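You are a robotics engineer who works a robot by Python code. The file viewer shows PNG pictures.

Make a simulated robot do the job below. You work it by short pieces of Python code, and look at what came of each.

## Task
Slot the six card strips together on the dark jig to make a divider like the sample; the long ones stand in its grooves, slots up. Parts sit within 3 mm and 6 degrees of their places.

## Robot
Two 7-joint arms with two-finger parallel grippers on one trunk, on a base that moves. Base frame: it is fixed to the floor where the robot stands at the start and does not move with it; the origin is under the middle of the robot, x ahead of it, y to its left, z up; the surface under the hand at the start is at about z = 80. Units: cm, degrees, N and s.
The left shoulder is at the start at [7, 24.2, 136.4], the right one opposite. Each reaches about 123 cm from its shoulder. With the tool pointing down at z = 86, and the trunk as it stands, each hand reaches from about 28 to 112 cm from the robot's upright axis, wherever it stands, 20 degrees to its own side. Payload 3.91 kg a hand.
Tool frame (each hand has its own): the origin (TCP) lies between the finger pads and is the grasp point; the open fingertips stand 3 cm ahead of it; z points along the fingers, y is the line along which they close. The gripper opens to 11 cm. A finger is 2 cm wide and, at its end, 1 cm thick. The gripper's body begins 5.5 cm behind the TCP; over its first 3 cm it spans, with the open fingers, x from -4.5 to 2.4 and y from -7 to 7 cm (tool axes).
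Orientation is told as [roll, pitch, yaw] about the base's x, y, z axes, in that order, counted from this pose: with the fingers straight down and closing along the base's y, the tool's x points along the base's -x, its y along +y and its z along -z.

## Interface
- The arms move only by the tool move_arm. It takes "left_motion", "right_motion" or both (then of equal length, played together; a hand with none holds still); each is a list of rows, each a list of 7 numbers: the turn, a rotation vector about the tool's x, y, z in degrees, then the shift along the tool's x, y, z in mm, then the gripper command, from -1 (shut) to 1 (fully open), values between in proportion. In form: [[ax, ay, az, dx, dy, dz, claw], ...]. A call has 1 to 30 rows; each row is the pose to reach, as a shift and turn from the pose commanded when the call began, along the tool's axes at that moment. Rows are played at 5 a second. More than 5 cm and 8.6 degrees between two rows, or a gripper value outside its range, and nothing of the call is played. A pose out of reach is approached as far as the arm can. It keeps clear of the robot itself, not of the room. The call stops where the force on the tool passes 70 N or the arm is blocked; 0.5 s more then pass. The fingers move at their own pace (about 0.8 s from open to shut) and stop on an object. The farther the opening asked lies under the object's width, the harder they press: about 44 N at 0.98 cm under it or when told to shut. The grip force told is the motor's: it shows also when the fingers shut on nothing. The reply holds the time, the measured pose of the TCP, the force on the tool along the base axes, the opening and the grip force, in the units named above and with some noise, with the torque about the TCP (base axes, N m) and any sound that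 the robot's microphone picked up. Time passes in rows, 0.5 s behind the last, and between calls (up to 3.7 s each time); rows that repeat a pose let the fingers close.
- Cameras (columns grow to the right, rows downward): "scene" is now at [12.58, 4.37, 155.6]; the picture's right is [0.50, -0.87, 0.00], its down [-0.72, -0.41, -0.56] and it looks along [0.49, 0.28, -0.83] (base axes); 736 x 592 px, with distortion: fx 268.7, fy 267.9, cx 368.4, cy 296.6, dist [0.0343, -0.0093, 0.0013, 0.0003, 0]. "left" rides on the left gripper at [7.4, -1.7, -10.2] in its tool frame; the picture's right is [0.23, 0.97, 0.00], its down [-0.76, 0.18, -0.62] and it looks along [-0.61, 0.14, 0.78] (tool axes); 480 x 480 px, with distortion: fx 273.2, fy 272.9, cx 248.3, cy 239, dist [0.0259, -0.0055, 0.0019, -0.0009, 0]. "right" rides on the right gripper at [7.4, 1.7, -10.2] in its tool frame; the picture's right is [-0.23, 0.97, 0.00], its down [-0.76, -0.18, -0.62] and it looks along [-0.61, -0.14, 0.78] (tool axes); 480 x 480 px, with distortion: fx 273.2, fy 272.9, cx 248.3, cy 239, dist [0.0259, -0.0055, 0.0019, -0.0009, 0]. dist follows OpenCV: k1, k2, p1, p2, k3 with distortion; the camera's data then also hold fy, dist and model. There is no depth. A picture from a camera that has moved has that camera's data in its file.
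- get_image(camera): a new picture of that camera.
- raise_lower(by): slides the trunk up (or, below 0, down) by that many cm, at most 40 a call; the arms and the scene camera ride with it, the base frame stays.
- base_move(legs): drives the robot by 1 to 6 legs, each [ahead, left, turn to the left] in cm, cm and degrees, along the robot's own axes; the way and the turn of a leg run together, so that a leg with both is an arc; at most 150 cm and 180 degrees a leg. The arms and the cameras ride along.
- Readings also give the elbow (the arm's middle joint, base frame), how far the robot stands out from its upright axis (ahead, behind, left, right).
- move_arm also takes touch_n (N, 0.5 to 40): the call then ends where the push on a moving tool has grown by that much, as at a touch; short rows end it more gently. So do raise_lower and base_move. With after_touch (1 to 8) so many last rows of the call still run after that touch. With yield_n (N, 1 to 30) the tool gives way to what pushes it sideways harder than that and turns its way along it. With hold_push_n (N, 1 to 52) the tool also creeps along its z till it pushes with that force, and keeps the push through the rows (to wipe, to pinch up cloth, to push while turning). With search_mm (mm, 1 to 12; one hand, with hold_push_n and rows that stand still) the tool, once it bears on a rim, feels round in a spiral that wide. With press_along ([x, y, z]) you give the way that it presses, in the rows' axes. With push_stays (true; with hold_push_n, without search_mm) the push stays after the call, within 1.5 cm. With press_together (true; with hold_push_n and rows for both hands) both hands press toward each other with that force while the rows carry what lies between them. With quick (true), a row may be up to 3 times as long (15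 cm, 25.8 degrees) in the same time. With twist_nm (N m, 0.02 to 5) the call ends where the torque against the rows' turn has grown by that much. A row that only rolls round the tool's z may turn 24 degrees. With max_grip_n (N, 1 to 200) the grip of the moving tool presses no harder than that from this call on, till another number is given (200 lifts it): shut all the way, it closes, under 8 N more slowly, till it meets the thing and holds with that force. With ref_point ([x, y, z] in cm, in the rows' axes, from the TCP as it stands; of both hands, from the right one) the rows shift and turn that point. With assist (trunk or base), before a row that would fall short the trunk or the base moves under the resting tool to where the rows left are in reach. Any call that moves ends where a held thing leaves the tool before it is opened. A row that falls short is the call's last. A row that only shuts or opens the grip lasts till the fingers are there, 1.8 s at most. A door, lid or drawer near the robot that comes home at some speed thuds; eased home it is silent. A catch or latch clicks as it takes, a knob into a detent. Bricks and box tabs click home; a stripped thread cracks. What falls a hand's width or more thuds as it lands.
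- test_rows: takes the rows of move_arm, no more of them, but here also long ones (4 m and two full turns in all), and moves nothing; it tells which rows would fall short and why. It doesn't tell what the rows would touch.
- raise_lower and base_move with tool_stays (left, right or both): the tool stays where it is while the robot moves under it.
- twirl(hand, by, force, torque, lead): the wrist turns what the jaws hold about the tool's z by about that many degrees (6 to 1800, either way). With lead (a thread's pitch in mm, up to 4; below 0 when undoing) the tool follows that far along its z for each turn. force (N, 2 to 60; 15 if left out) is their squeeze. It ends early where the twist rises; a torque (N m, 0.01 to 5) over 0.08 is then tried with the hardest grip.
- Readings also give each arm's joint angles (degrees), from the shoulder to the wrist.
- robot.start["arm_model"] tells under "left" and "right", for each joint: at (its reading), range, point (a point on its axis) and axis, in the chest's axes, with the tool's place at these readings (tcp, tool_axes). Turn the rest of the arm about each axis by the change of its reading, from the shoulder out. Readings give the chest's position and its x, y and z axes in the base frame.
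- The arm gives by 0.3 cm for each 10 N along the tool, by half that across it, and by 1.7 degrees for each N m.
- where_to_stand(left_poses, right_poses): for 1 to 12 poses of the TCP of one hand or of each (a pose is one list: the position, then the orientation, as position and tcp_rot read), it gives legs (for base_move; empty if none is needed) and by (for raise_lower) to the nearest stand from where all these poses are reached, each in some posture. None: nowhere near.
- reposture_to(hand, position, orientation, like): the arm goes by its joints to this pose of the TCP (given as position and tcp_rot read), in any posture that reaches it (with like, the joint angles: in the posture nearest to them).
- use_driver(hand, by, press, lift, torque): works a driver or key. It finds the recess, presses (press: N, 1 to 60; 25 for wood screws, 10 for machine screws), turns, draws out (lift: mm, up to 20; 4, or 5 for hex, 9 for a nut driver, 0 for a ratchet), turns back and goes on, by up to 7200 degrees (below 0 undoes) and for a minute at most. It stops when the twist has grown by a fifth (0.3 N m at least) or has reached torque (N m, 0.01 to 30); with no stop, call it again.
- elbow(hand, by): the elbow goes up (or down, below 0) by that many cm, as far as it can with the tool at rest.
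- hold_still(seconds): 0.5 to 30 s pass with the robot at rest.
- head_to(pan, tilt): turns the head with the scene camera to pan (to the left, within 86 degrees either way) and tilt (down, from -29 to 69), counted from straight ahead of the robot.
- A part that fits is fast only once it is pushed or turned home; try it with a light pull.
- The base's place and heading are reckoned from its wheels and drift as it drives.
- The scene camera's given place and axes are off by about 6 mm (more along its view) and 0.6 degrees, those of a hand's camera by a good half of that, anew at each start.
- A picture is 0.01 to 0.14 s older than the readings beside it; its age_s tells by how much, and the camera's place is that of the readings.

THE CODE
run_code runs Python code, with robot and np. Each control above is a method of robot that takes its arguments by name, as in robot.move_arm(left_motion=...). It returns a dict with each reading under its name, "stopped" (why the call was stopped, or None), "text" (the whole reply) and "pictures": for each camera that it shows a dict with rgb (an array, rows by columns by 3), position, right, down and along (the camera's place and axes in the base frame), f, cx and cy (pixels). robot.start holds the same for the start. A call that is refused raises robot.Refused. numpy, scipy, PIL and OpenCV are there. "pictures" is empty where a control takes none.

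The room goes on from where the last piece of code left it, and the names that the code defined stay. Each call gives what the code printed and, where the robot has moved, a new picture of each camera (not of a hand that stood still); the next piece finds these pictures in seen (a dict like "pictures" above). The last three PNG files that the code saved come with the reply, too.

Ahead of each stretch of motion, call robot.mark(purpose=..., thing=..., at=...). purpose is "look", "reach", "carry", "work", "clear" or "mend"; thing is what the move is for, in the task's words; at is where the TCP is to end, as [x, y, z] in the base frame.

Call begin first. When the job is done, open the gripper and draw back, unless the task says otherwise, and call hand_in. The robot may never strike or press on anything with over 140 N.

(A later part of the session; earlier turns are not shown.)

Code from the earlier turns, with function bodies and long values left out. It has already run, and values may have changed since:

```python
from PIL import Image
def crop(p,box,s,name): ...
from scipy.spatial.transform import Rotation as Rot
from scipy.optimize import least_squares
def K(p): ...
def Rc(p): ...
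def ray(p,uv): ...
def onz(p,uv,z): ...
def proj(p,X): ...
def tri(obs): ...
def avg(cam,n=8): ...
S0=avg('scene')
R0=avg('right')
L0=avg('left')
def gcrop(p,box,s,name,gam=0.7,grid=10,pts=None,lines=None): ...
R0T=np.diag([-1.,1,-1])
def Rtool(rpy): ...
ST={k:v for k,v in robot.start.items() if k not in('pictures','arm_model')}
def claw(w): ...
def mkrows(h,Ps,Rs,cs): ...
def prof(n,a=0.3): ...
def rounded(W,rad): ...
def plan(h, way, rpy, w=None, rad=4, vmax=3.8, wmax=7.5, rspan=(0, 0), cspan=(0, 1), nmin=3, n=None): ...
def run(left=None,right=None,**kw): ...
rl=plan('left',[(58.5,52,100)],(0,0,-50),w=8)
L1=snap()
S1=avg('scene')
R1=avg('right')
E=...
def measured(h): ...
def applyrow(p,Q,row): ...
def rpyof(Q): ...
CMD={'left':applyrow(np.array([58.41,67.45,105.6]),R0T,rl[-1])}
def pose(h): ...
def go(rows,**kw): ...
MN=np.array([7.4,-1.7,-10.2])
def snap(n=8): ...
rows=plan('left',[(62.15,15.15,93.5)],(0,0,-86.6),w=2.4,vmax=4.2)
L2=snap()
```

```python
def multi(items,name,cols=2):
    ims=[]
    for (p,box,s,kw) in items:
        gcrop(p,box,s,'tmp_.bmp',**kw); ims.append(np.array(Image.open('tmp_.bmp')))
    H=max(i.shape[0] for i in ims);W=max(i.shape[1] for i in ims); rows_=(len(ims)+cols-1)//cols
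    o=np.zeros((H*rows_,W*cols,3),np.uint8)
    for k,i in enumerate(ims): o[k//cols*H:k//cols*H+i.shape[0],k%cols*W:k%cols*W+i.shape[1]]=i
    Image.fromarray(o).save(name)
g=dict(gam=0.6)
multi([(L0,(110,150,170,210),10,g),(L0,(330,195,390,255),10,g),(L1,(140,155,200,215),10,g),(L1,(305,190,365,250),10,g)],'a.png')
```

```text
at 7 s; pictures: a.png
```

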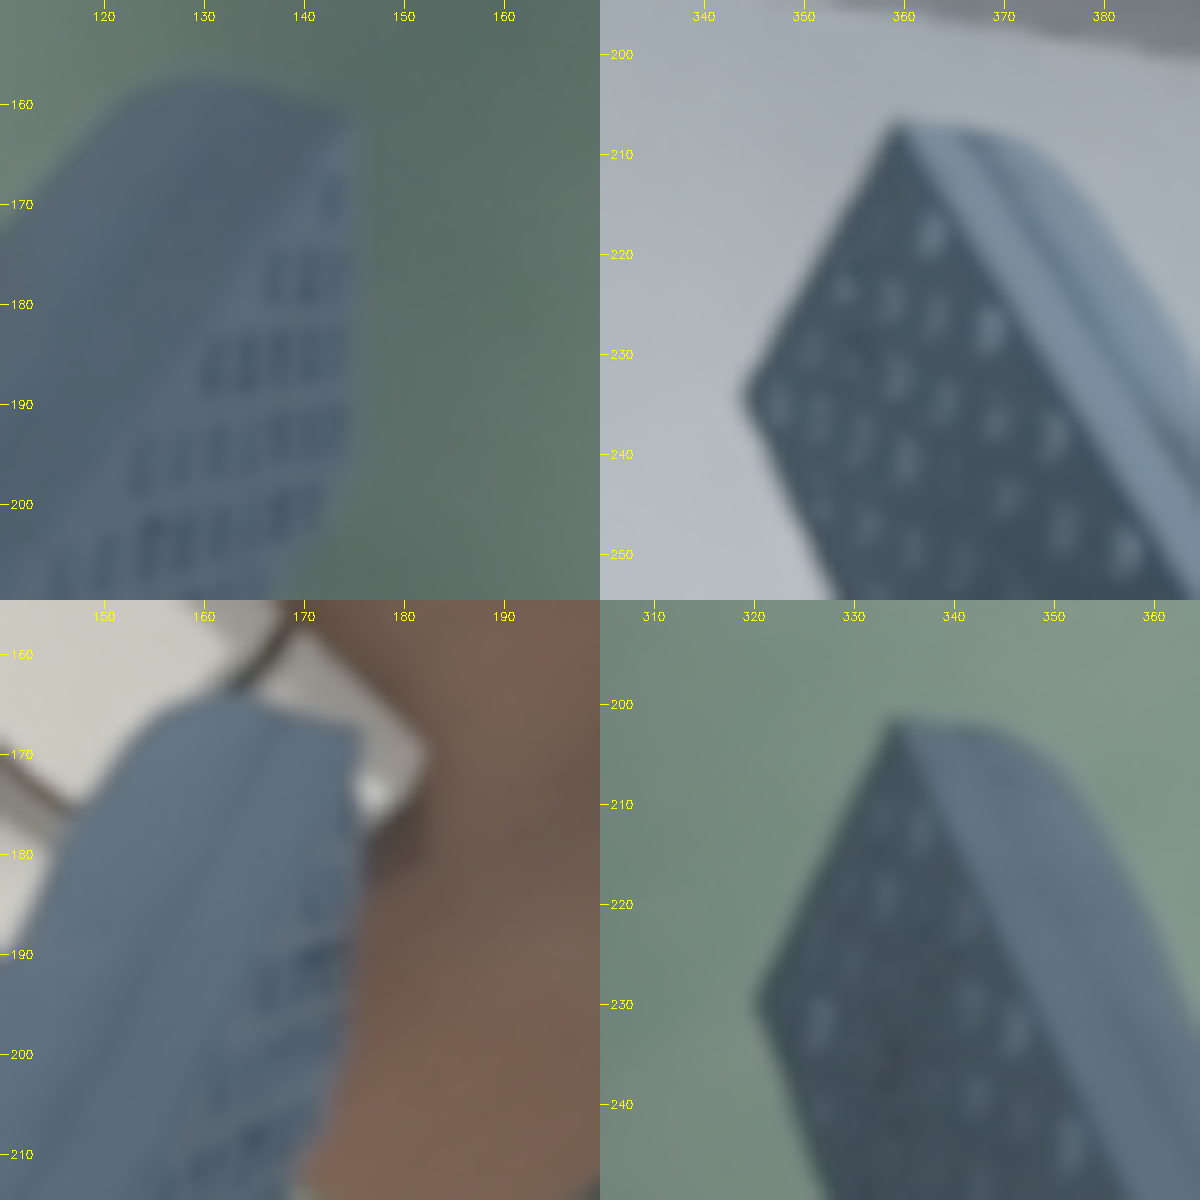

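```python
RM=np.mean([Rc(p)@Rtool(p['rpy']) for p in (L0,L1,L2)],0); U,_,V=np.linalg.svd(RM); RM=U@V
PICS={'L0':L0,'L1':L1,'L2':L2,'R0':R0,'R1':R1,'S0':S0,'S1':S1}
PR={}  # name:(prior,sigma)
for c,(st,sr) in {'L':(.25,.25),'R':(.25,.25),'S':(.5,.4)}.items():
    for i in range(3): PR[f'm{c}t{i}']=(0,st); PR[f'm{c}r{i}']=(0,sr)
def addpic(n,p):
    PICS[n]=p
    for i in range(3): PR[f'{n}t{i}']=(0,.08); PR[f'{n}r{i}']=(0,.06)
for n,p in list(PICS.items()): addpic(n,p)
PR.update(fx=(1,.1),fz=(3,.05),fw=(0,.1),rx=(60.5,2),ry=(15,2),rth=(3.4,2),rs=(3.4,.3),zt=(86,2),H=(5,1),p=(5,.5),t=(.3,.03),hs=(7.5,1),hl=(12.5,1),m=(.6,.3),
  jx=(53,2),jy=(52,2),jth=(3,2),zp=(81.5,2),A=(9.5,2),B=(14.5,2),D=(10.3,1),hw=(1.4,.5),hb=(1.4,.5),ao=(4.2,.5),ao2=(4.5,.5),as_=(4.5,1),Bo=(14,1),hst=(1.8,1),ch=(.3,.1))
for k in range(1,7): PR[f'u{k}']=(0,.2); PR[f'w{k}']=(0,.05)
def Rz(a): a=np.radians(a); return np.array([[np.cos(a),-np.sin(a),0],[np.sin(a),np.cos(a),0],[0,0,1]])
def camof(n,v):
    g=lambda s:np.array([v.get(f'{s}{i}',0) for i in range(3)])
    if n=='T': p=dict(L0); pos=MN.copy(); R=RM; c='L'
    else:
        p=dict(PICS[n]); c=n[0]; R=Rc(p); U,_,V=np.linalg.svd(R); R=U@V; pos=np.array(p['position'],float)
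        if 'tcp' in p: pos=(pos+p['tcp']+Rtool(p['rpy'])@MN)/2
        pos=pos+g(n+'t'); R=R@Rot.from_rotvec(g(n+'r'),degrees=True).as_matrix().T
    p['position']=pos+R.T@g(f'm{c}t'); R2_=Rot.from_rotvec(g(f'm{c}r'),degrees=True).as_matrix()@R
    p['right'],p['down'],p['along']=R2_
    if c=='L': p['Q']=R.T@RM; p['P']=pos-p['Q']@MN
    return p
def env(v):
    e=dict(v)
    e['rk']=lambda k,u,w=0,d=0: np.array([v['rx'],v['ry'],v['zt']-d])+Rz(v['rth'])@np.array([(k-3.5)*v['rs']+w+v[f'w{k}']*(1-d/v['H']),u+v[f'u{k}'],0])
    e['jg']=lambda a,b,h=0: np.array([v['jx'],v['jy'],v['zp']+h])+Rz(v['jth'])@np.array([a,b,0])
    e['np']=np;e['Rot']=Rot
    return e
OBS=[]
def ob(n,s,L):
    for ex,uv in L: OBS.append((n,ex,compile(ex,'e','eval'),np.array(uv,float),s))
ob('T',.6,[('(fx,-1.25-fw,fz)',(233.5,178.5)),('(fx,1.25+fw,fz)',(283.3,189.5)),('(-fx,1.25+fw,fz)',(272.3,220)),('(fx,-5.5-fw,fz)',(145.5,160.3)),('(fx,5.5+fw,fz)',(359,206)),('(-fx,5.5+fw,fz)',(343.5,234.2)),('(fx,-4.06-fw,fz)',(176,167)),('(fx,4.06+fw,fz)',(333.7,201)),('(-fx,4.06+fw,fz)',(319.8,229.7))])
ob('L2',.6,[('rk(1,-hs)',(97.7,228)),('rk(2,-hs)',(145.8,236.2)),('rk(5,-hs)',(274,258)),('rk(5,hs)',(362.7,37.2)),('rk(5,hs,-t/2,H)',(334,34)),('rk(1,-hs,t/2,H)',(123,195.5)),
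 ('rk(4,1.5*p+m)',(301.5,5.3)),('rk(4,1.5*p-m)',(294.6,28)),('rk(4,.5*p+m)',(270.3,118.5)),('rk(4,.5*p-m)',(266.5,132)),('rk(4,-.5*p+m)',(249.8,193.7)),('rk(4,-1.5*p+m)',(234.8,248.3)),
 ('rk(6,1.5*p+m)',(430.5,46.7)),('rk(6,1.5*p-m)',(419.5,67)),('rk(6,.5*p+m)',(377.3,145)),('rk(6,-.5*p+m)',(341.3,212.6)),('rk(6,-.5*p-m)',(336,222))])
ob('R0',.6,[('rk(1,-hs)',(301,83.5)),('rk(1,hs)',(477,24.5)),('rk(2,-hs)',(306.5,119.7)),('rk(2,hs)',(468.7,69.7)),('rk(3,-hs)',(311.3,151)),('rk(3,hs)',(461.7,108)),('rk(4,-hl)',(273,189)),('rk(4,-hl,-t/2,H)',(270.1,171)),('rk(5,-hs)',(319,202)),('rk(5,hs)',(450.3,170)),('rk(6,-hl)',(284.5,232)),('rk(6,-hl,-t/2,H)',(281,211.5)),
 ('rk(1,-hs,-t/2,H)',(292.5,74)),('rk(2,-hs,-t/2,H)',(298.2,107.3)),('rk(3,-hs,-t/2,H)',(303.2,136)),('rk(2,hs,-t/2,H)',(440,62)),('rk(3,hs,-t/2,H)',(436,96.3)),('rk(6,hl,-t/2,H)',(467,166)),
 ('rk(4,-1.5*p+m)',(318.5,177.8)),('rk(4,.5*p-m)',(401.8,155.3)),('rk(4,.5*p+m)',(410.5,153)),('rk(4,1.5*p-m)',(451.5,142)),('rk(4,1.5*p+m)',(461,139.5)),('rk(6,-1.5*p+m)',(325.3,222.7)),('rk(6,-.5*p-m)',(357.5,215.3)),('rk(6,1.5*p-m)',(442.3,196)),('rk(6,1.5*p+m)',(450,193.9))])
ob('R1',.6,[('rk(1,-hs,-t/2,H)',(380.5,159.5)),('rk(4,-hl,-t/2,H)',(346.3,228)),('rk(4,-hl)',(356.3,249.3)),('rk(4,-.5*p-m)',(427,234.5)),('rk(4,.5*p-m)',(470.7,225.8))][:3]+[('rk(4,.5*p-m)',(470.7,225.8))])
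ob('S0',.6,[('rk(1,-hs)',(428.8,326.3)),('rk(1,hs)',(380.8,306.8)),('rk(2,-hs)',(432.5,317.2)),('rk(2,hs)',(385.8,297.7)),('rk(3,-hs)',(436.7,308.5)),('rk(3,hs)',(390.3,289.7)),('rk(4,-hl)',(456.7,306.3)),('rk(4,hl)',(380.6,276.1)),('rk(5,hs)',(398.8,274.7)),('rk(6,hl)',(389.6,262.2)),('rk(4,-hl,-t/2,H)',(452,315.2)),('rk(6,-hl,-t/2,H)',(458.2,299.2)),
 ('jg(A,B)',(291.5,244)),('jg(A,-B)',(358.5,271.5)),('jg(-A,-B)',(330.5,312)),('jg(-A,B)',(259.3,279.3)),
 ('jg(-p/2,D,hb)',(279.8,266.8)),('jg(p/2,D,hb)',(288.8,257.3)),('jg(-p/2,0,hb)',(304.4,277.6)),('jg(p/2,0,hb)',(312.7,267.4)),('jg(-p/2,-D,hb)',(330.1,288.8)),('jg(p/2,-D,hb)',(337.8,277.8))])
ob('L1',.7,[('jg(-A,-B)',(26.5,96)),('jg(A,-B)',(184.5,225)),('jg(A,B)',(417.8,43)),('jg(ao,hw,hb)',(256.7,107)),('jg(ao,-hw,hb)',(233.8,126.8)),('jg(-ao2,-hw,hb-ch)',(159,36.8)),('jg(-ao2,hw,hb-ch)',(183.3,8)),('jg(ao,D+hw,hb)',(363,9.3)),('jg(ao,D-hw,hb)',(331,39.8)),('jg(-ao2,-D-hw,hb-ch)',(88.5,125)),('jg(-ao2,-D+hw,0)',(110.5,101)),('jg(ao2,-D+hw,0)',(182.5,170)),('jg(-as_,-Bo,hst)',(72,140.3))])
ob('L0',.7,[('jg(A,B)',(234.5,133)),('jg(ao,hw,hb)',(107.5,60.7)),('jg(ao2,hw,0)',(113.3,59)),('jg(ao,-hw,hb)',(78.7,54)),('jg(ao,D+hw,hb)',(214,82.2)),('jg(ao,D-hw,hb)',(186.3,76.5)),('jg(as_,Bo,hst)',(237.7,89.2))])
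VAL={}
LINES=[]
def fit(show=True,thr=1.2):
    names=list(PR); x0=np.array([VAL.get(n,PR[n][0]) for n in names],float); mu=np.array([PR[n][0] for n in names]); sg=np.array([PR[n][1] for n in names])
    def res(x,det=False):
        v=dict(zip(names,x)); e=env(v); out=[]; by={}
        for o in OBS: by.setdefault(o[0],[]).append(o)
        for n,L in by.items():
            c=camof(n,v); d=proj(c,[eval(o[2],e) for o in L])-np.array([o[3] for o in L])
            out.append((d/np.array([o[4] for o in L])[:,None]).ravel())
            if det:
                print(n,'rms',np.sqrt((d**2).mean()).round(2),[(o[1],dd.round(1).tolist()) for o,dd in zip(L,d) if np.linalg.norm(dd)>thr])
        out.append((x-mu)/sg); return np.concatenate(out)
    s=least_squares(res,x0,loss='soft_l1',f_scale=2,x_scale=sg); VAL.update(zip(names,s.x))
    sd=np.sqrt(np.diag(np.linalg.inv(s.jac.T@s.jac)))
    res(s.x,True)
    if show: print(', '.join(f'{n}={x:.2f}±{d:.2f}' for n,x,d in zip(names,s.x,sd) if not(n[0] in 'LRS' and n[1].isdigit())))
fit()
e=env(VAL); c=camof('L2',VAL); print(c['P'],rpyof(c['Q'])); print([e['rk'](k,0) for k in range(1,7)]); print('strip4 in tool',c['Q'].T@(e['rk'](4,0)-c['P']))
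```

```text
T rms 0.29 []
L2 rms 0.34 []
R0 rms 0.34 []
R1 rms 0.21 []
S0 rms 0.26 []
L1 rms 0.44 []
L0 rms 0.31 []
mLt0=-0.38±0.04, mLr0=-0.22±0.17, mLt1=-0.22±0.05, mLr1=-0.21±0.16, mLt2=0.63±0.09, mLr2=-0.06±0.11, mRt0=-0.02±0.17, mRr0=0.06±0.18, mRt1=0.36±0.16, mRr1=-0.12±0.16, mRt2=-0.34±0.16, mRr2=-0.24±0.15, mSt0=0.29±0.36, mSr0=0.11±0.24, mSt1=0.14±0.37, mSr1=0.08±0.23, mSt2=0.12±0.28, mSr2=0.28±0.18, fx=0.98±0.02, fz=3.00±0.05, fw=0.05±0.02, rx=60.67±0.08, ry=15.24±0.12, rth=3.21±0.15, rs=3.41±0.02, zt=86.53±0.15, H=4.91±0.06, p=5.02±0.03, t=0.29±0.03, hs=7.51±0.04, hl=12.58±0.07, m=0.43±0.01, jx=53.10±0.09, jy=51.41±0.08, jth=3.38±0.17, zp=81.70±0.19, A=9.45±0.06, B=14.42±0.08, D=10.25±0.05, hw=1.36±0.02, hb=1.41±0.11, ao=4.35±0.04, ao2=4.38±0.04, as_=4.61±0.06, Bo=14.13±0.10, hst=1.32±0.18, ch=0.24±0.09, u1=-0.01±0.09, w1=-0.01±0.03, u2=0.00±0.09, w2=-0.00±0.03, u3=0.01±0.09, w3=-0.00±0.04, u4=-0.00±0.08, w4=0.02±0.02, u5=0.01±0.09, w5=-0.01±0.03, u6=-0.01±0.08, w6=0.03±0.03
[62.149 15.01  93.663] [  0.211   0.332 -86.358]
[array([52.145, 14.755, 86.532]), array([55.56 , 14.953, 86.532]), array([58.967, 15.153, 86.532]), array([62.397, 15.332, 86.532]), array([65.769, 15.54 , 86.532]), array([69.214, 15.707, 86.532])]
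strip4 in tool [0.264 0.241 7.134]
at 7 s; pictures: none, as the robot has not moved
```

```python
robot.mark(purpose='reach',thing='long card strip',at=[62.4,15.35,86.9])
go(plan('left',[(62.39,15.43,86.8)],(0,0,-86.8),vmax=1.8)); L3=snap(); addpic('L3',L3)
def strip_outline(e,long,f,w):
    # f(u,w,d) -> point
    p,m,H=e['p'],e['m'],e['H']; s=e['t']/2+.02
    if long:
        h=e['hl']; q=[(-h,H),(-h,0)]
        for c in(-1.5,-.5,.5,1.5): q+=[(c*p-m,0),(c*p-s,.55),(c*p-s,H/2),(c*p+s,H/2),(c*p+s,.55),(c*p+m,0)]
        q+=[(h,0),(h,H),(-h,H)]
    else:
        h=e['hs']; q=[(-h,0),(-h,H)]
        for c in(-.5,.5): q+=[(c*p-m,H),(c*p-s,H-.55),(c*p-s,H/2),(c*p+s,H/2),(c*p+s,H-.55),(c*p+m,H)]
        q+=[(h,H),(h,0),(-h,0)]
    return dens([f(u,w,d) for u,d in q])
def dens(P,n=6):
    P=np.array(P,float); return np.vstack([np.linspace(P[i],P[i+1],n) for i in range(len(P)-1)])
e=env(VAL); c=camof('L3',VAL); print(c['P'],rpyof(c['Q']),'strip4 in tool',c['Q'].T@(e['rk'](4,0)-c['P']))
ls=[proj(c,strip_outline(e,k in(4,6),lambda u,w,d:e['rk'](k,u,w,d),-.145 if k>=4 else .145)) for k in range(1,7)]
gcrop(L3,(0,0,480,320),3,'a.png',grid=20,gam=.6,lines=ls)
gcrop(L3,(200,0,380,220),6,'b.png',gam=.6)
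```

```text
t: 8.0
left_position: [62.21, 15.35, 87.09]
left_tcp_rot: [0.2, 0.3, -86.4]
left_contact_force: [0.0, 0.0, 0.2]
left_ft_torque: [0.02, 0.0, -0.01]
left_gripper_width: 2.5
left_grip_force: 0.0
left_joint angles: [35.0, 40.2, -57.3, 114.6, 50.2, -97.9, -27.1]
left_elbow: [33.74, 56.57, 101.86]
left joints allow a turn about the tool's z of: [160.0, -220.0]
chest position: [1.04, 0.03, 136.19]
cmd [62.39 15.43 86.8 ] [  0.    0.  -86.8]
tcp by cam [62.363 15.447 86.877]
[62.282 15.401 86.981] [  0.141   0.309 -86.351] strip4 in tool [-0.079  0.109  0.449]
at 8 s; pictures: scene, left, a.png, b.png
```

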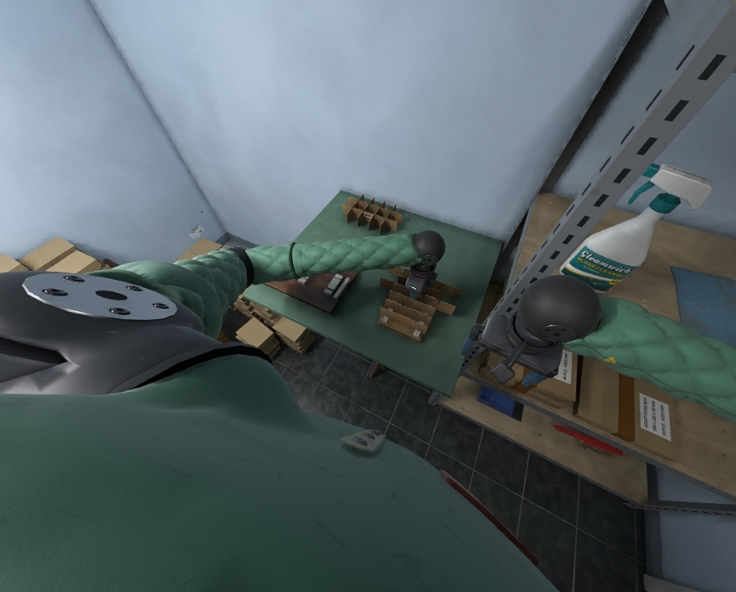

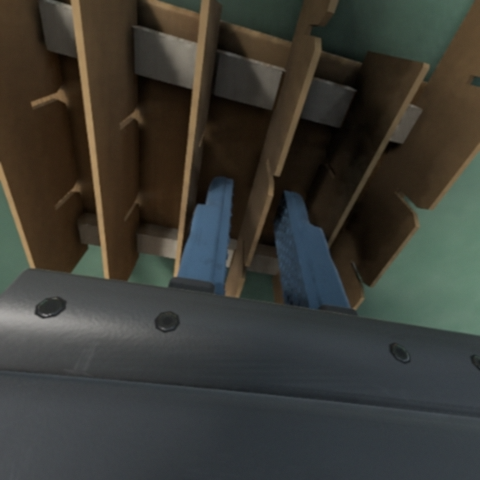

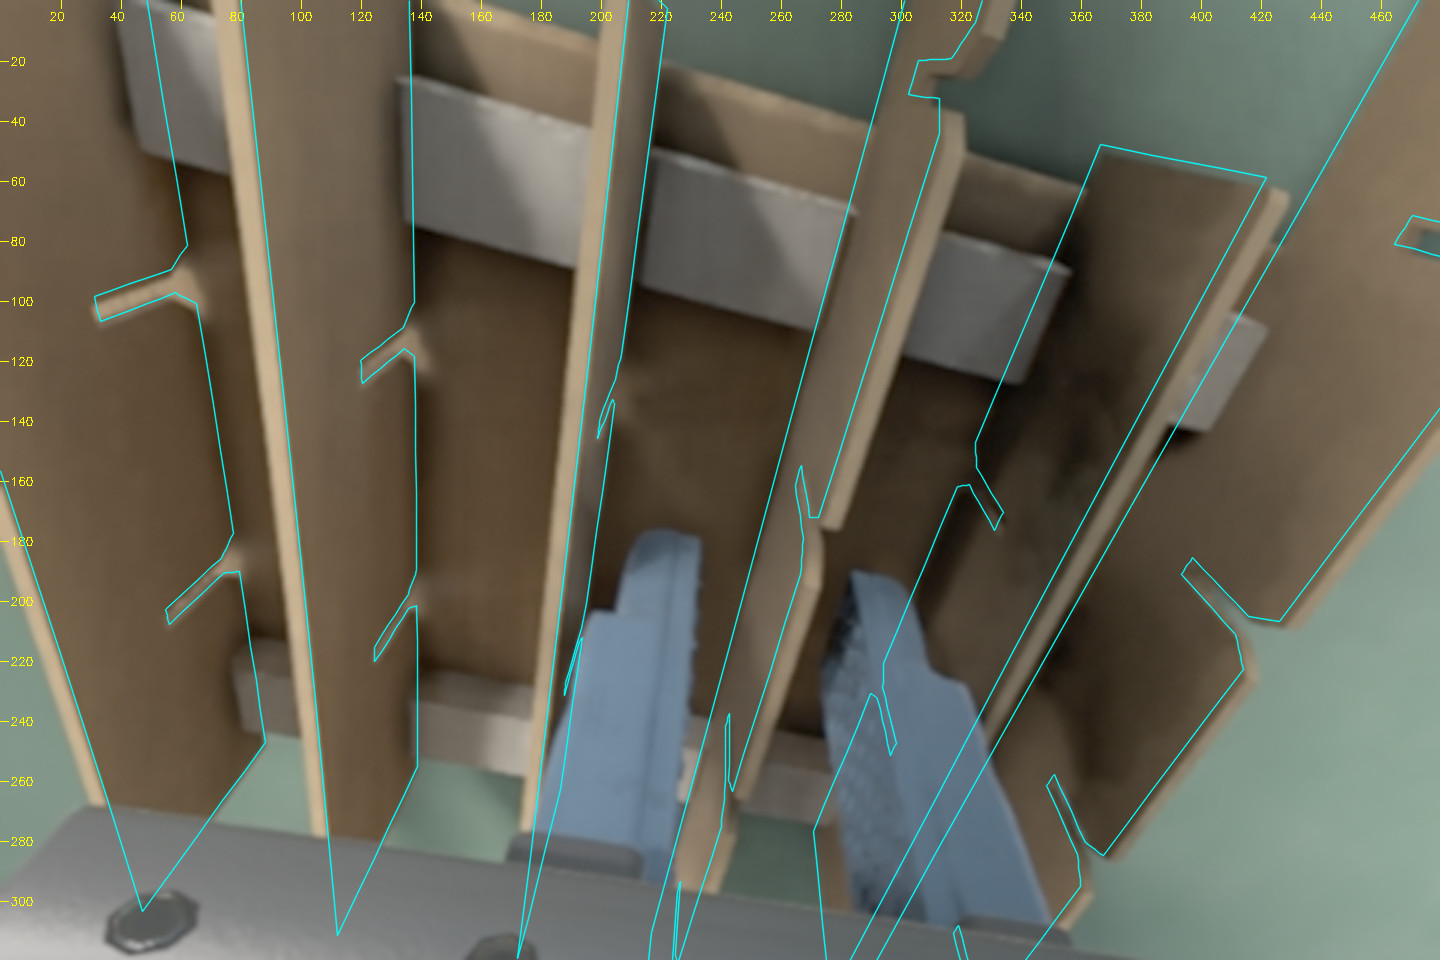

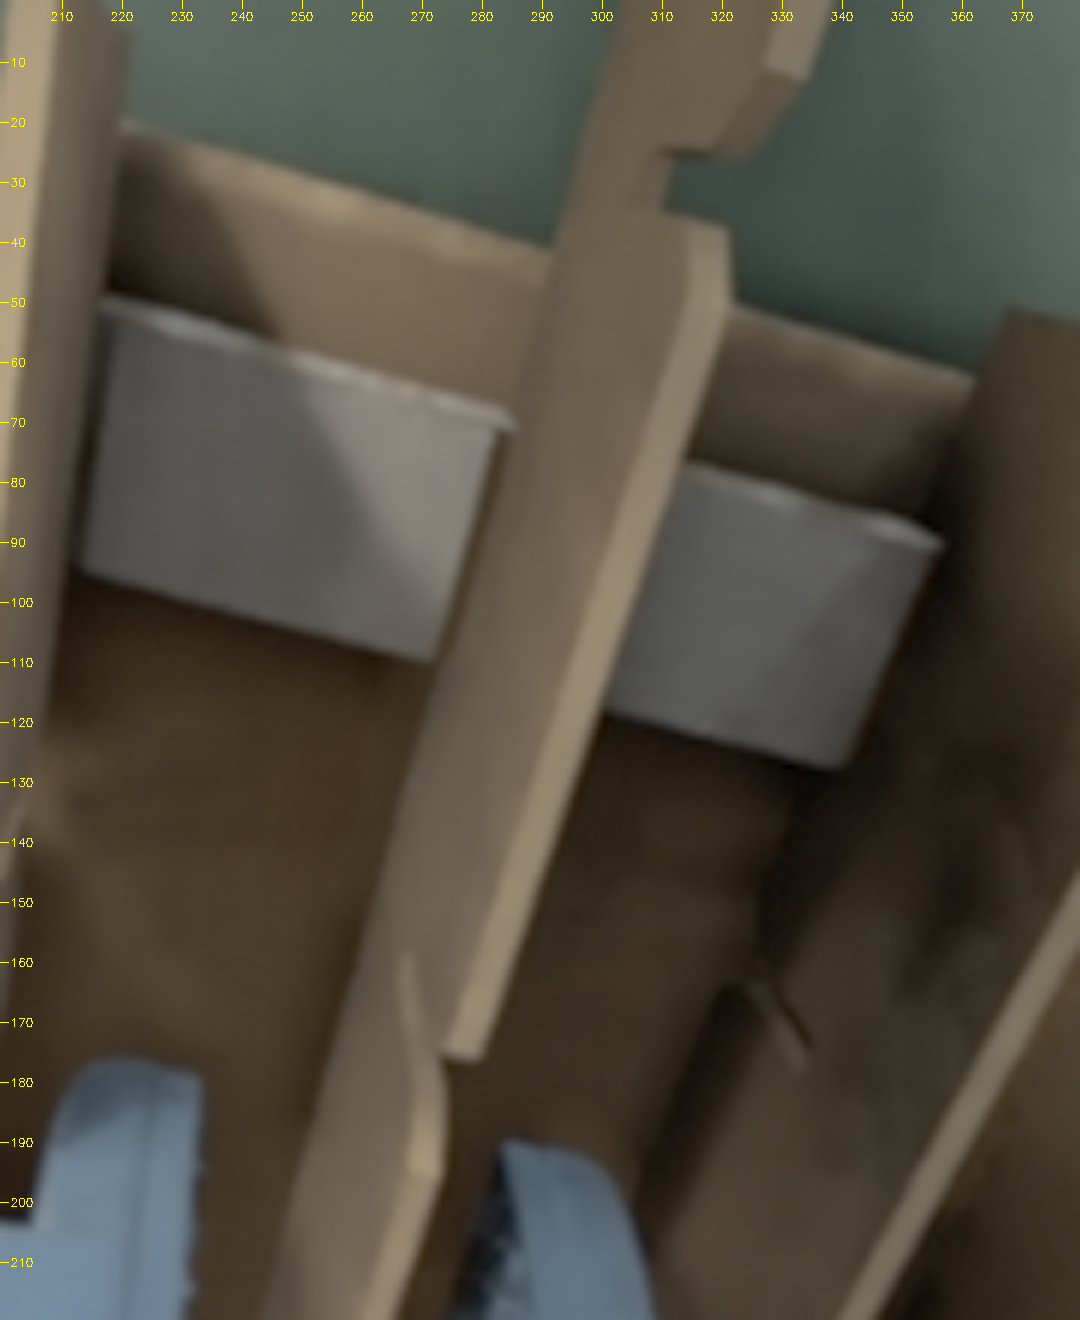

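```python
ob('L3',.7,[('rk(4,1.5*p+m,-t/2)',(326.7,11)),('rk(4,1.5*p+m,t/2)',(334.5,13)),('rk(4,.5*p+m,-t/2)',(273.3,175.3)),('rk(4,.5*p+m,t/2)',(279.8,176.7)),('rk(4,.5*p-m)',(270.3,195)),('rk(4,-.5*p+m)',(246.5,266)),('rk(5,hs,-t/2,H)',(367.3,50.5)),('rk(5,hs)',(426.3,63.2)),('rk(6,.5*p+m)',(429.7,209)),('rk(6,-.5*p+m)',(370.3,286.5)),('rk(1,.5*p,t/2,H/2)',(31.5,104.7))])
fit()
e=env(VAL); c=camof('L3',VAL); print(c['P'],rpyof(c['Q']),'strip4 in tool',[c['Q'].T@(e['rk'](4,u)-c['P']) for u in(-10,0,10)])
```

```text
T rms 0.3 []
L2 rms 0.34 []
R0 rms 0.34 []
R1 rms 0.22 []
S0 rms 0.26 []
L1 rms 0.44 []
L0 rms 0.31 []
L3 rms 0.33 []
mLt0=-0.39±0.04, mLr0=-0.15±0.14, mLt1=-0.24±0.05, mLr1=-0.27±0.15, mLt2=0.63±0.09, mLr2=-0.08±0.10, mRt0=-0.03±0.16, mRr0=0.09±0.17, mRt1=0.39±0.15, mRr1=-0.13±0.16, mRt2=-0.33±0.15, mRr2=-0.23±0.15, mSt0=0.33±0.36, mSr0=0.11±0.24, mSt1=0.12±0.37, mSr1=0.09±0.23, mSt2=0.11±0.28, mSr2=0.31±0.18, fx=0.98±0.02, fz=3.00±0.05, fw=0.05±0.02, rx=60.69±0.06, ry=15.21±0.11, rth=3.23±0.14, rs=3.41±0.02, zt=86.58±0.13, H=4.92±0.06, p=5.02±0.03, t=0.26±0.02, hs=7.50±0.04, hl=12.57±0.07, m=0.43±0.01, jx=53.13±0.08, jy=51.41±0.07, jth=3.40±0.17, zp=81.67±0.19, A=9.46±0.06, B=14.43±0.07, D=10.26±0.05, hw=1.36±0.02, hb=1.41±0.11, ao=4.35±0.04, ao2=4.38±0.03, as_=4.61±0.06, Bo=14.14±0.10, hst=1.32±0.18, ch=0.24±0.09, u1=-0.00±0.08, w1=-0.01±0.03, u2=0.00±0.09, w2=-0.00±0.03, u3=0.01±0.09, w3=0.00±0.04, u4=-0.01±0.08, w4=0.02±0.02, u5=0.01±0.08, w5=-0.02±0.03, u6=-0.01±0.08, w6=0.02±0.03
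[62.261 15.435 86.943] [  0.148   0.313 -86.35 ] strip4 in tool [array([-10.149,   0.07 ,   0.305]), array([-0.149,  0.143,  0.36 ]), array([9.85 , 0.216, 0.415])]
at 8 s; pictures: none, as the robot has not moved
```

```python
robot.mark(purpose='reach',thing='long card strip',at=[62.4,15.3,86.9])
rows=plan('left',[(62.52,15.33,86.8)],(-0.1,-0.2,-87.1),w=0,n=3)
go(rows+[rows[-1]]); L4=snap()
gcrop(L4,(200,0,380,300),4,'b.png',gam=.6)
```

```text
t: 9.0
left_position: [62.39, 15.39, 87.11]
left_tcp_rot: [-0.2, -0.1, -86.9]
left_contact_force: [0.1, -0.3, -0.4]
left_ft_torque: [0.0, -0.01, 0.05]
left_gripper_width: 0.14
left_grip_force: 43.3
left_joint angles: [35.1, 40.1, -57.2, 114.2, 50.7, -97.6, -27.8]
left_elbow: [33.61, 56.52, 102.05]
left joints allow a turn about the tool's z of: [150.0, -220.0]
chest position: [1.03, 0.02, 136.19]
cmd [62.52 15.33 86.8 ] [ -0.1  -0.2 -87.1]
tcp by cam [62.463 15.283 87.007]
at 9 s; pictures: scene, left, b.png
```

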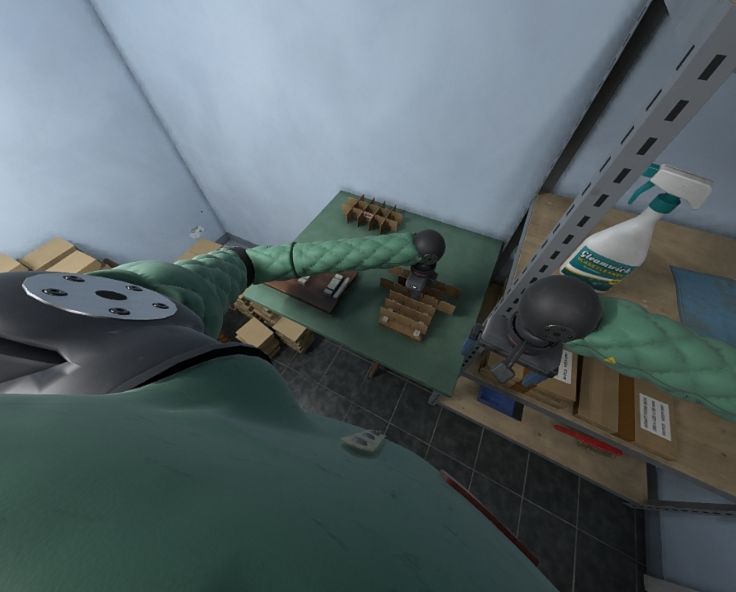

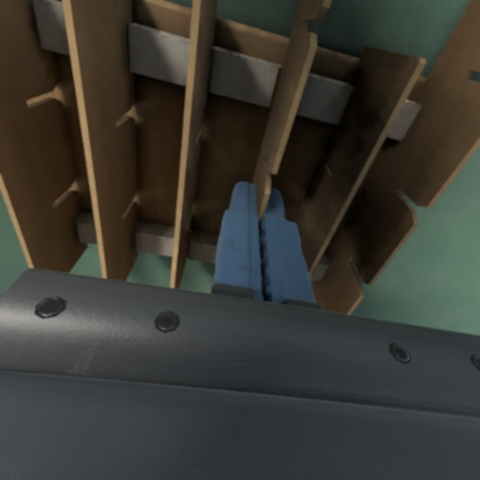

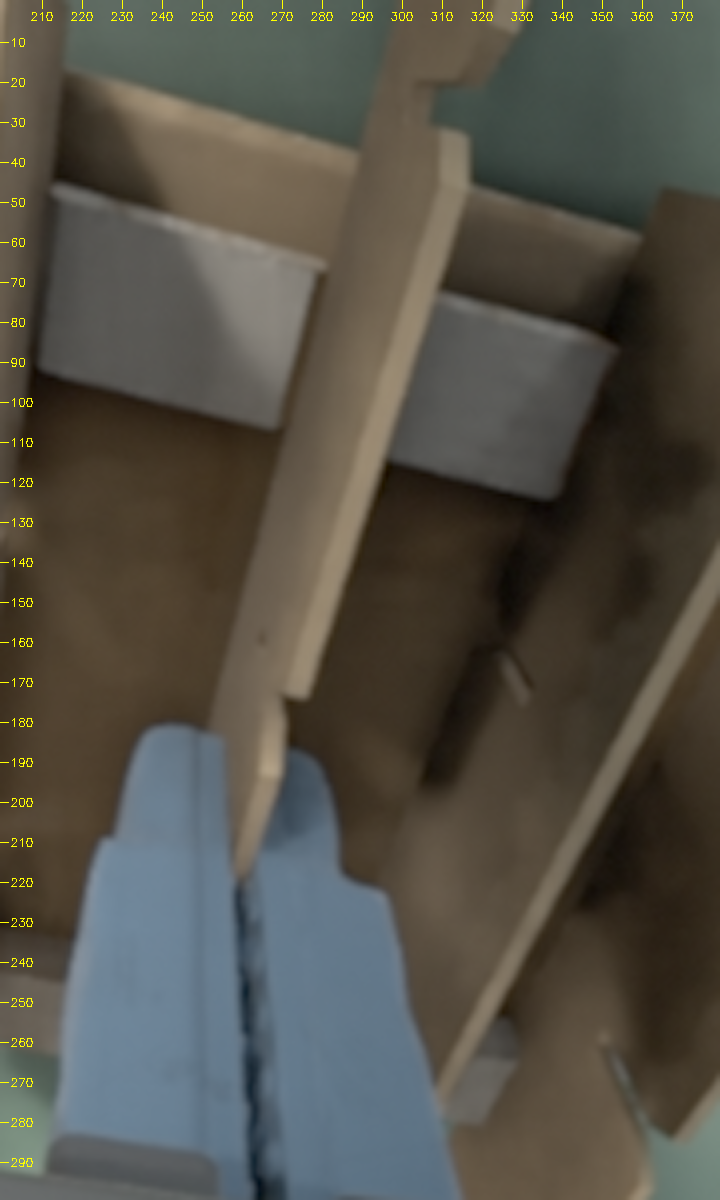

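```python
e=env(VAL); G=e['jg'](e['p']/2,0); print(G)
p0=CMD['left'][0]
rows=plan('left',[(p0[0],p0[1],95),(G[0],G[1],95),(G[0],G[1],89.6)],(0,0,-86.8),rad=[(4,6),(7,5)],vmax=3.6)
print(len(rows),robot.test_rows(left_motion=rows)['text'])
robot.mark(purpose='carry',thing='long card strip',at=[G[0],G[1],87.0])
go(rows); L5=snap(); addpic('L5',L5)
def jiglines(e):
    jg=e['jg']; p,hw,hb,ao,D=e['p'],e['hw'],e['hb'],e['ao'],e['D']; L=[]; g=.16
    for b in(-D,0,D):
        for a0,a1 in[(-ao,-p/2-g),(-p/2+g,p/2-g),(p/2+g,ao)]:
            L.append(dens([jg(a0,b-hw,hb),jg(a1,b-hw,hb),jg(a1,b+hw,hb),jg(a0,b+hw,hb),jg(a0,b-hw,hb)]))
    A,B=e['A'],e['B']; L.append(dens([jg(-A,-B),jg(A,-B),jg(A,5),jg(-A,5),jg(-A,-B)],12))
    L.append(dens([jg(-e['as_'],-e['Bo'],e['hst']),jg(e['as_'],-e['Bo'],e['hst'])]))
    return L
c=camof('L5',VAL)
gcrop(L5,(0,0,480,320),3,'a.png',grid=20,gam=.6,lines=[proj(c,l) for l in jiglines(e)])
```

```text
[55.64  51.559 81.672]
17 every row is in reach
t: 13.2
left_position: [55.45, 51.37, 89.82]
left_tcp_rot: [0.2, 0.0, -86.4]
left_contact_force: [0.4, 0.2, 0.2]
left_ft_torque: [0.02, 0.01, 0.02]
left_gripper_width: 0.1
left_grip_force: 44.7
left_joint angles: [20.3, 78.1, -45.1, 116.6, 68.0, -73.6, -50.1]
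left_elbow: [14.1, 76.58, 124.36]
left joints allow a turn about the tool's z of: [120.0, -250.0]
chest position: [1.08, 0.27, 136.25]
cmd [55.64  51.559 89.6  ] [  0.    0.  -86.8]
tcp by cam [55.407 51.434 89.736]
at 13 s; pictures: scene, left, a.png
```

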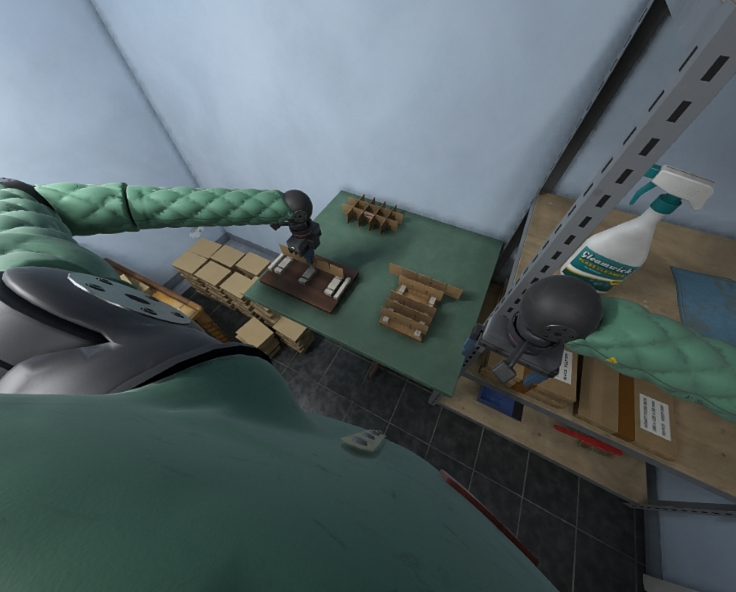

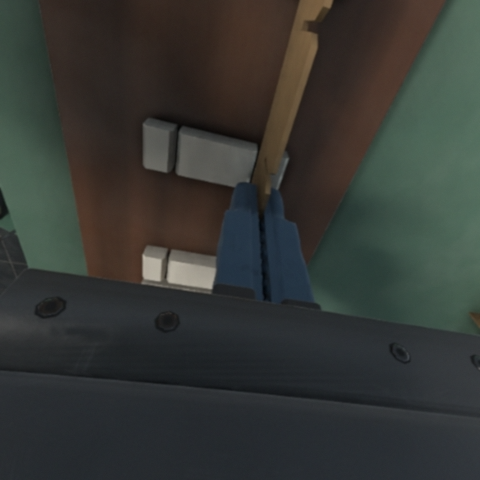

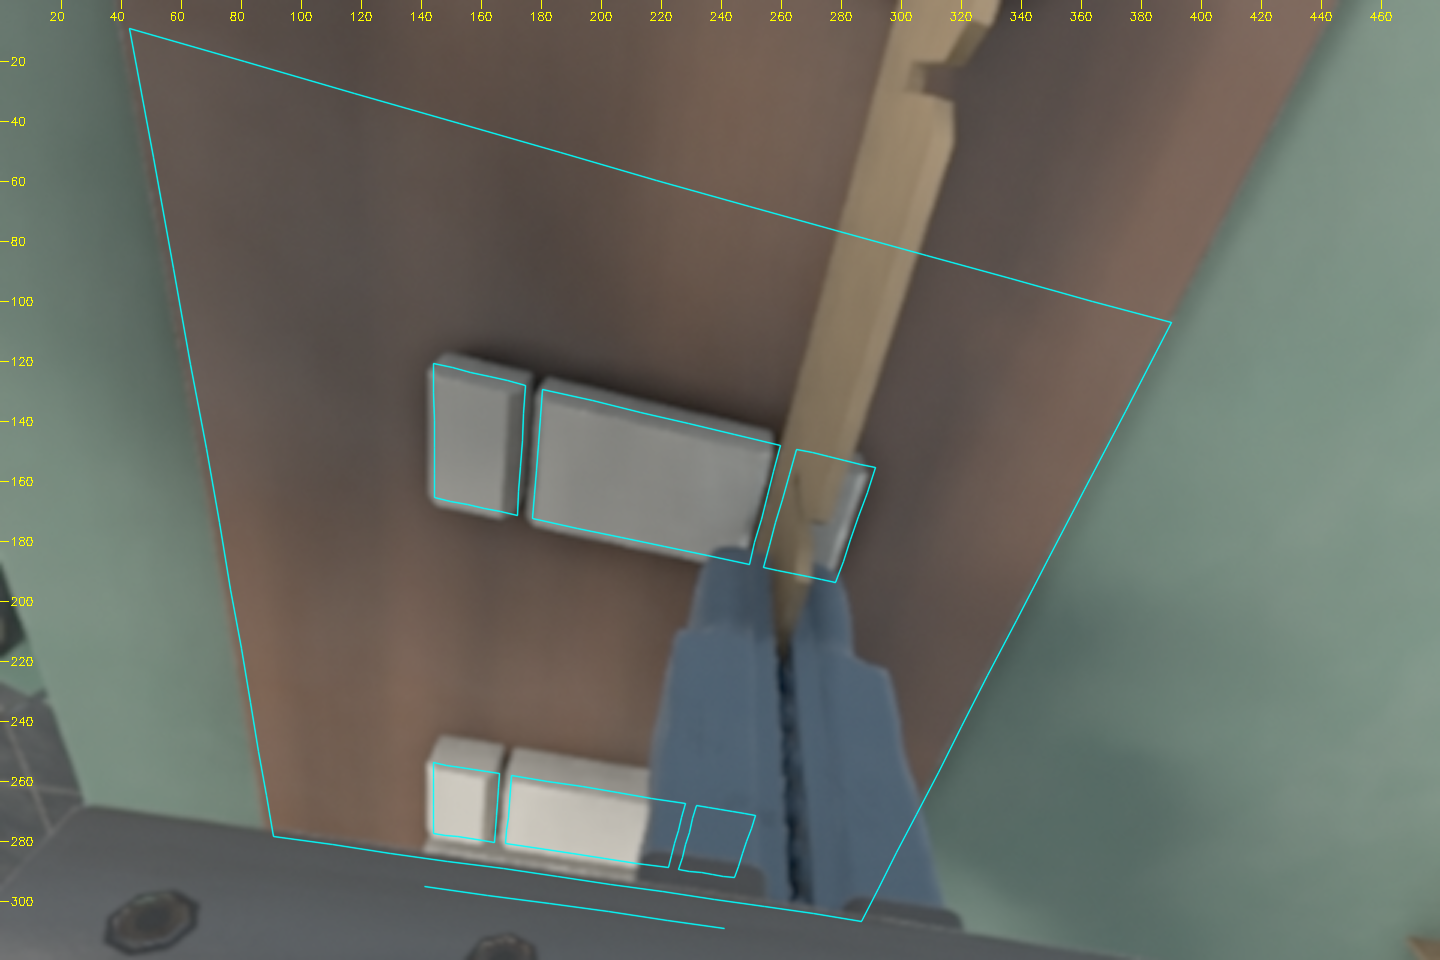

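```python
S5=avg('scene')
gcrop(L5,(130,105,300,205),8,'a.png',gam=.6)
gcrop(L5,(80,230,230,305),8,'b.png',gam=.9)
gcrop(S5,(255,235,365,320),12,'c.png')
```

```text
at 13 s; pictures: a.png, b.png, c.png
```

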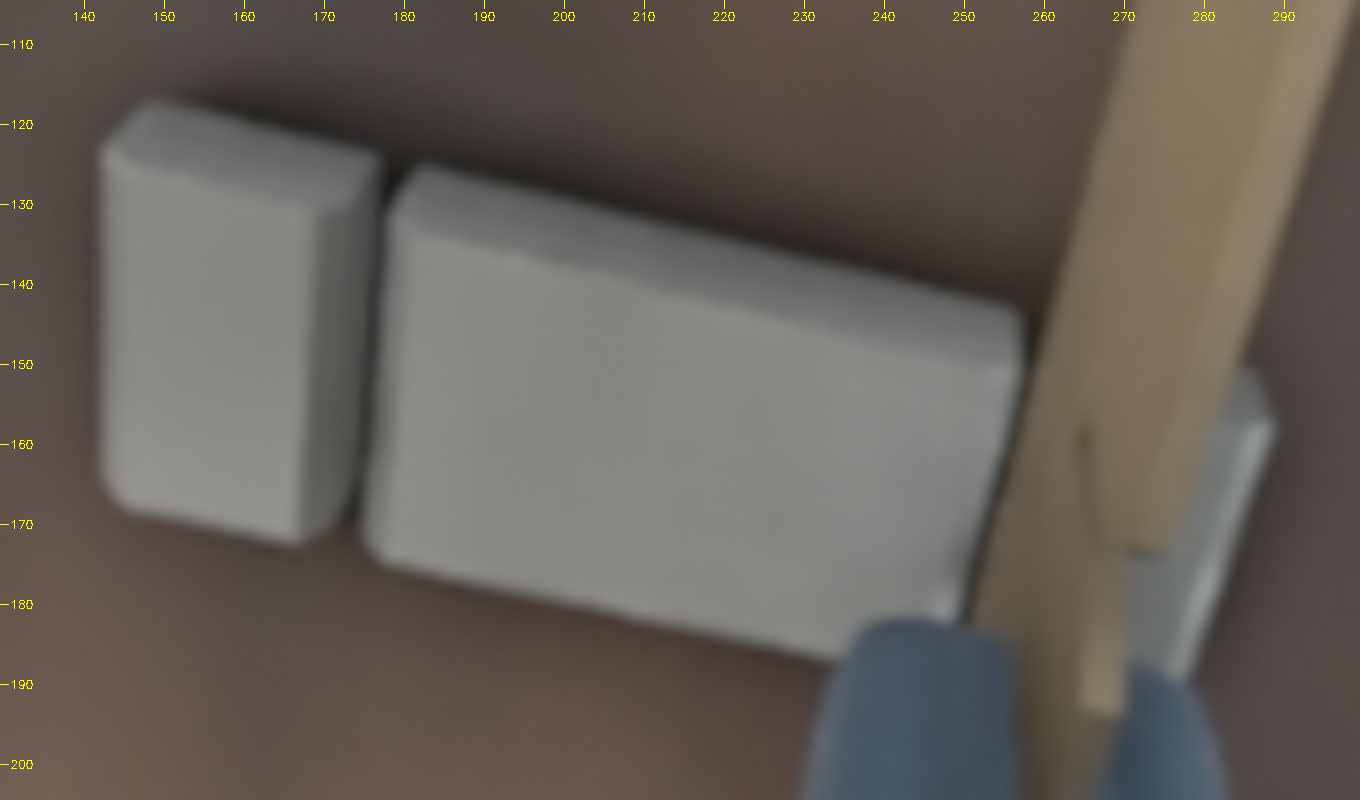

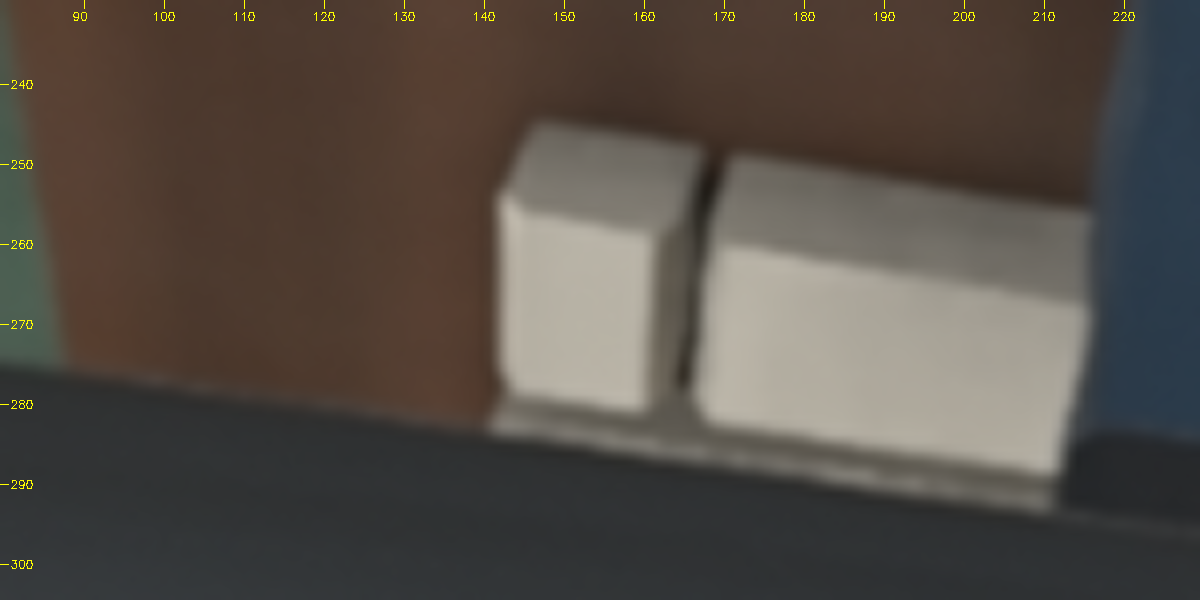

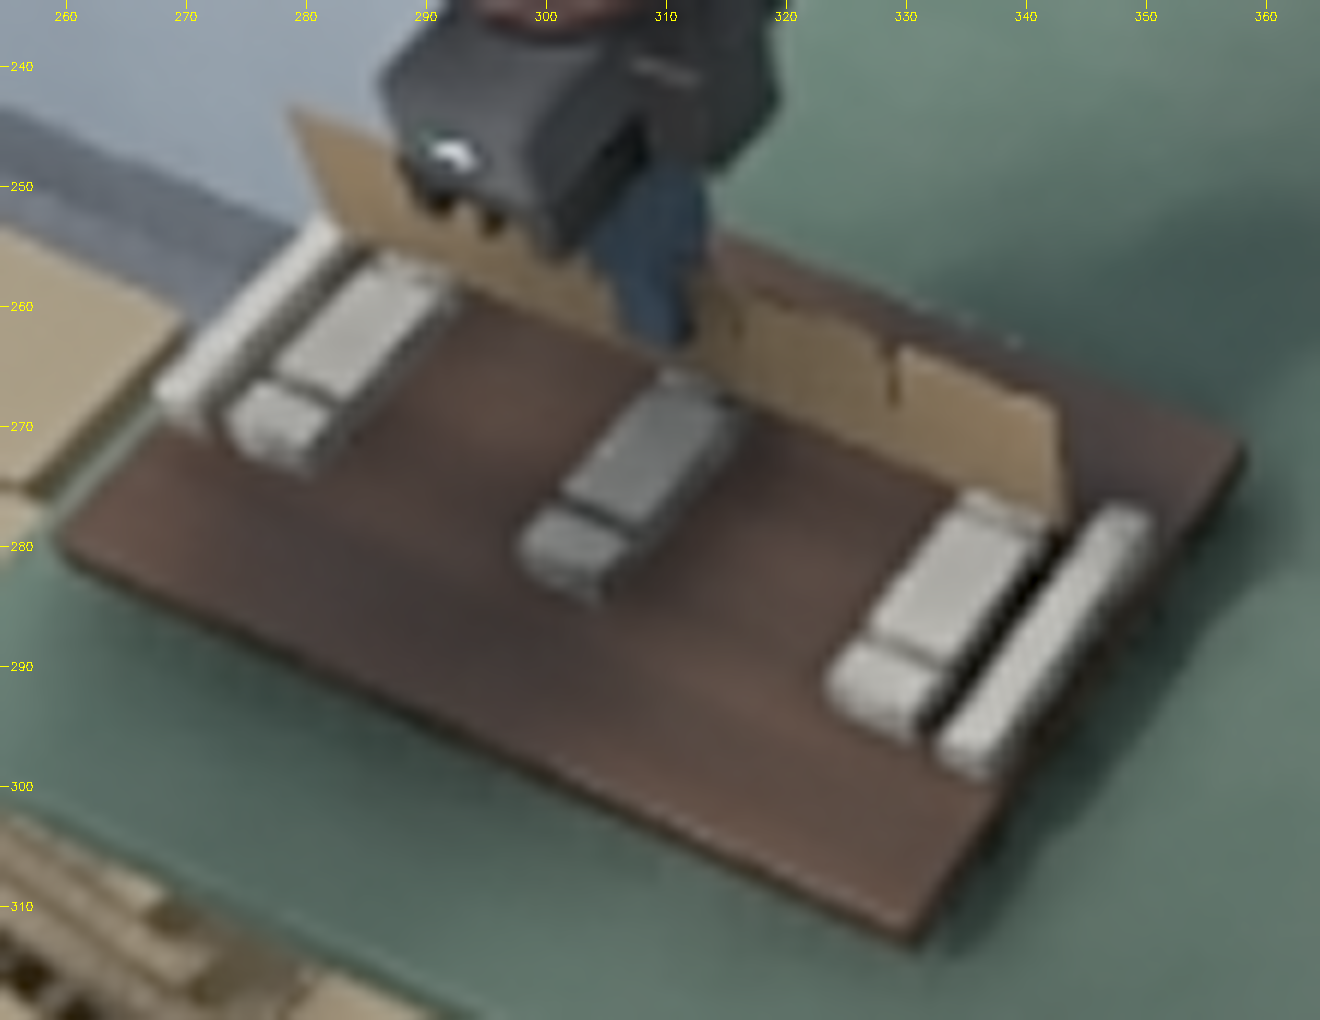

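```python
PR.update(g=(.16,.05),cw=(.25,.1),ch=(.4,.15))
OBS[:]=[(n,ex2,compile(ex2,'e','eval'),uv,s) for (n,ex,_,uv,s) in OBS for ex2 in [ex.replace('jg(ao,','jg(ao2,').replace('hb)','hb-ch)') if ex.startswith('jg(ao,') else ex]]
ob('L5',.5,[('jg(-ao2,hw,0)',(148.2,116.5)),('jg(-ao2,hw,hb-ch)',(142,122.7)),('jg(-ao2+cw,-hw,hb)',(145,168.5)),('jg(-p/2-g,hw,0)',(177.3,123.7)),('jg(-p/2-g-cw,hw,hb)',(169,130.8)),('jg(-p/2-g-cw,-hw,hb)',(166.7,173)),('jg(-p/2+g,hw,0)',(182,124.8)),('jg(-p/2+g+cw,-hw,hb)',(177.5,175.2)),('jg(p/2-g,hw,0)',(256.7,143)),('jg(ao2,hw,0)',(286,150.2)),('jg(ao2,hw,hb-ch)',(289,157.3)),
('jg(-ao2,-D+hw,0)',(146.3,244.3)),('jg(-ao2,-D+hw,hb-ch)',(141.7,253.3)),('jg(-p/2-g,-D+hw,0)',(167.5,247.7)),('jg(-p/2-g-cw,-D+hw,hb)',(161.2,259)),('jg(-p/2-g-cw,-D-hw,hb)',(160.2,281)),('jg(-p/2+g,-D+hw,0)',(170.7,248.3)),('jg(-p/2+g+cw,-D-hw,hb)',(168.3,282.3))])
fit()
e=env(VAL); c=camof('L5',VAL); print(c['P'],rpyof(c['Q']),'groove in tool',[c['Q'].T@(e['jg'](e['p']/2,u,1)-c['P']) for u in(-10,0,10)])
T=camof('T',VAL)
ls=[proj(T,strip_outline(e,True,lambda u,w,d:(u,w,d+.42),w)) for w in(-.13,.13)]
multi([(L5,(280,0,345,65),10,dict(gam=.7,lines=ls)),(L5,(240,145,305,210),10,dict(gam=.6,lines=ls)),(L4,(280,0,345,65),10,dict(gam=.7)),(L4,(240,145,305,210),10,dict(gam=.6))],'a.png')
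```

```text
T rms 0.31 []
L2 rms 0.34 []
R0 rms 0.34 []
R1 rms 0.22 []
S0 rms 0.25 []
L1 rms 0.44 [('jg(ao2,D+hw,hb-ch)', [0.6, 1.1])]
L0 rms 0.37 []
L3 rms 0.34 []
L5 rms 0.28 []
mLt0=-0.39±0.04, mLr0=-0.13±0.12, mLt1=-0.24±0.05, mLr1=-0.24±0.14, mLt2=0.58±0.09, mLr2=-0.06±0.10, mRt0=-0.02±0.15, mRr0=0.09±0.17, mRt1=0.40±0.15, mRr1=-0.14±0.16, mRt2=-0.36±0.15, mRr2=-0.23±0.15, mSt0=0.30±0.35, mSr0=0.11±0.24, mSt1=0.10±0.36, mSr1=0.08±0.22, mSt2=0.12±0.26, mSr2=0.31±0.16, fx=0.98±0.02, fz=3.00±0.05, fw=0.06±0.02, rx=60.68±0.06, ry=15.23±0.11, rth=3.23±0.14, rs=3.41±0.02, zt=86.62±0.12, H=4.92±0.05, p=5.02±0.02, t=0.26±0.02, hs=7.50±0.04, hl=12.57±0.06, m=0.43±0.01, jx=53.07±0.06, jy=51.35±0.07, jth=3.27±0.14, zp=81.78±0.14, A=9.43±0.05, B=14.42±0.06, D=10.25±0.05, hw=1.35±0.01, hb=1.41±0.04, ao=4.20±0.50, ao2=4.38±0.02, as_=4.59±0.06, Bo=14.16±0.09, hst=1.28±0.17, ch=0.20±0.05, u1=-0.00±0.08, w1=-0.01±0.03, u2=0.00±0.09, w2=0.00±0.03, u3=0.01±0.09, w3=0.00±0.03, u4=-0.01±0.08, w4=0.03±0.02, u5=0.01±0.08, w5=-0.02±0.03, u6=-0.01±0.08, w6=0.02±0.03, g=0.13±0.01, cw=0.21±0.02
[55.481 51.501 89.795] [  0.161  -0.06  -86.381] groove in tool [array([-10.003,   0.02 ,   7.025]), array([-0.003,  0.08 ,  7.014]), array([9.996, 0.14 , 7.004])]
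at 13 s; pictures: a.png
```

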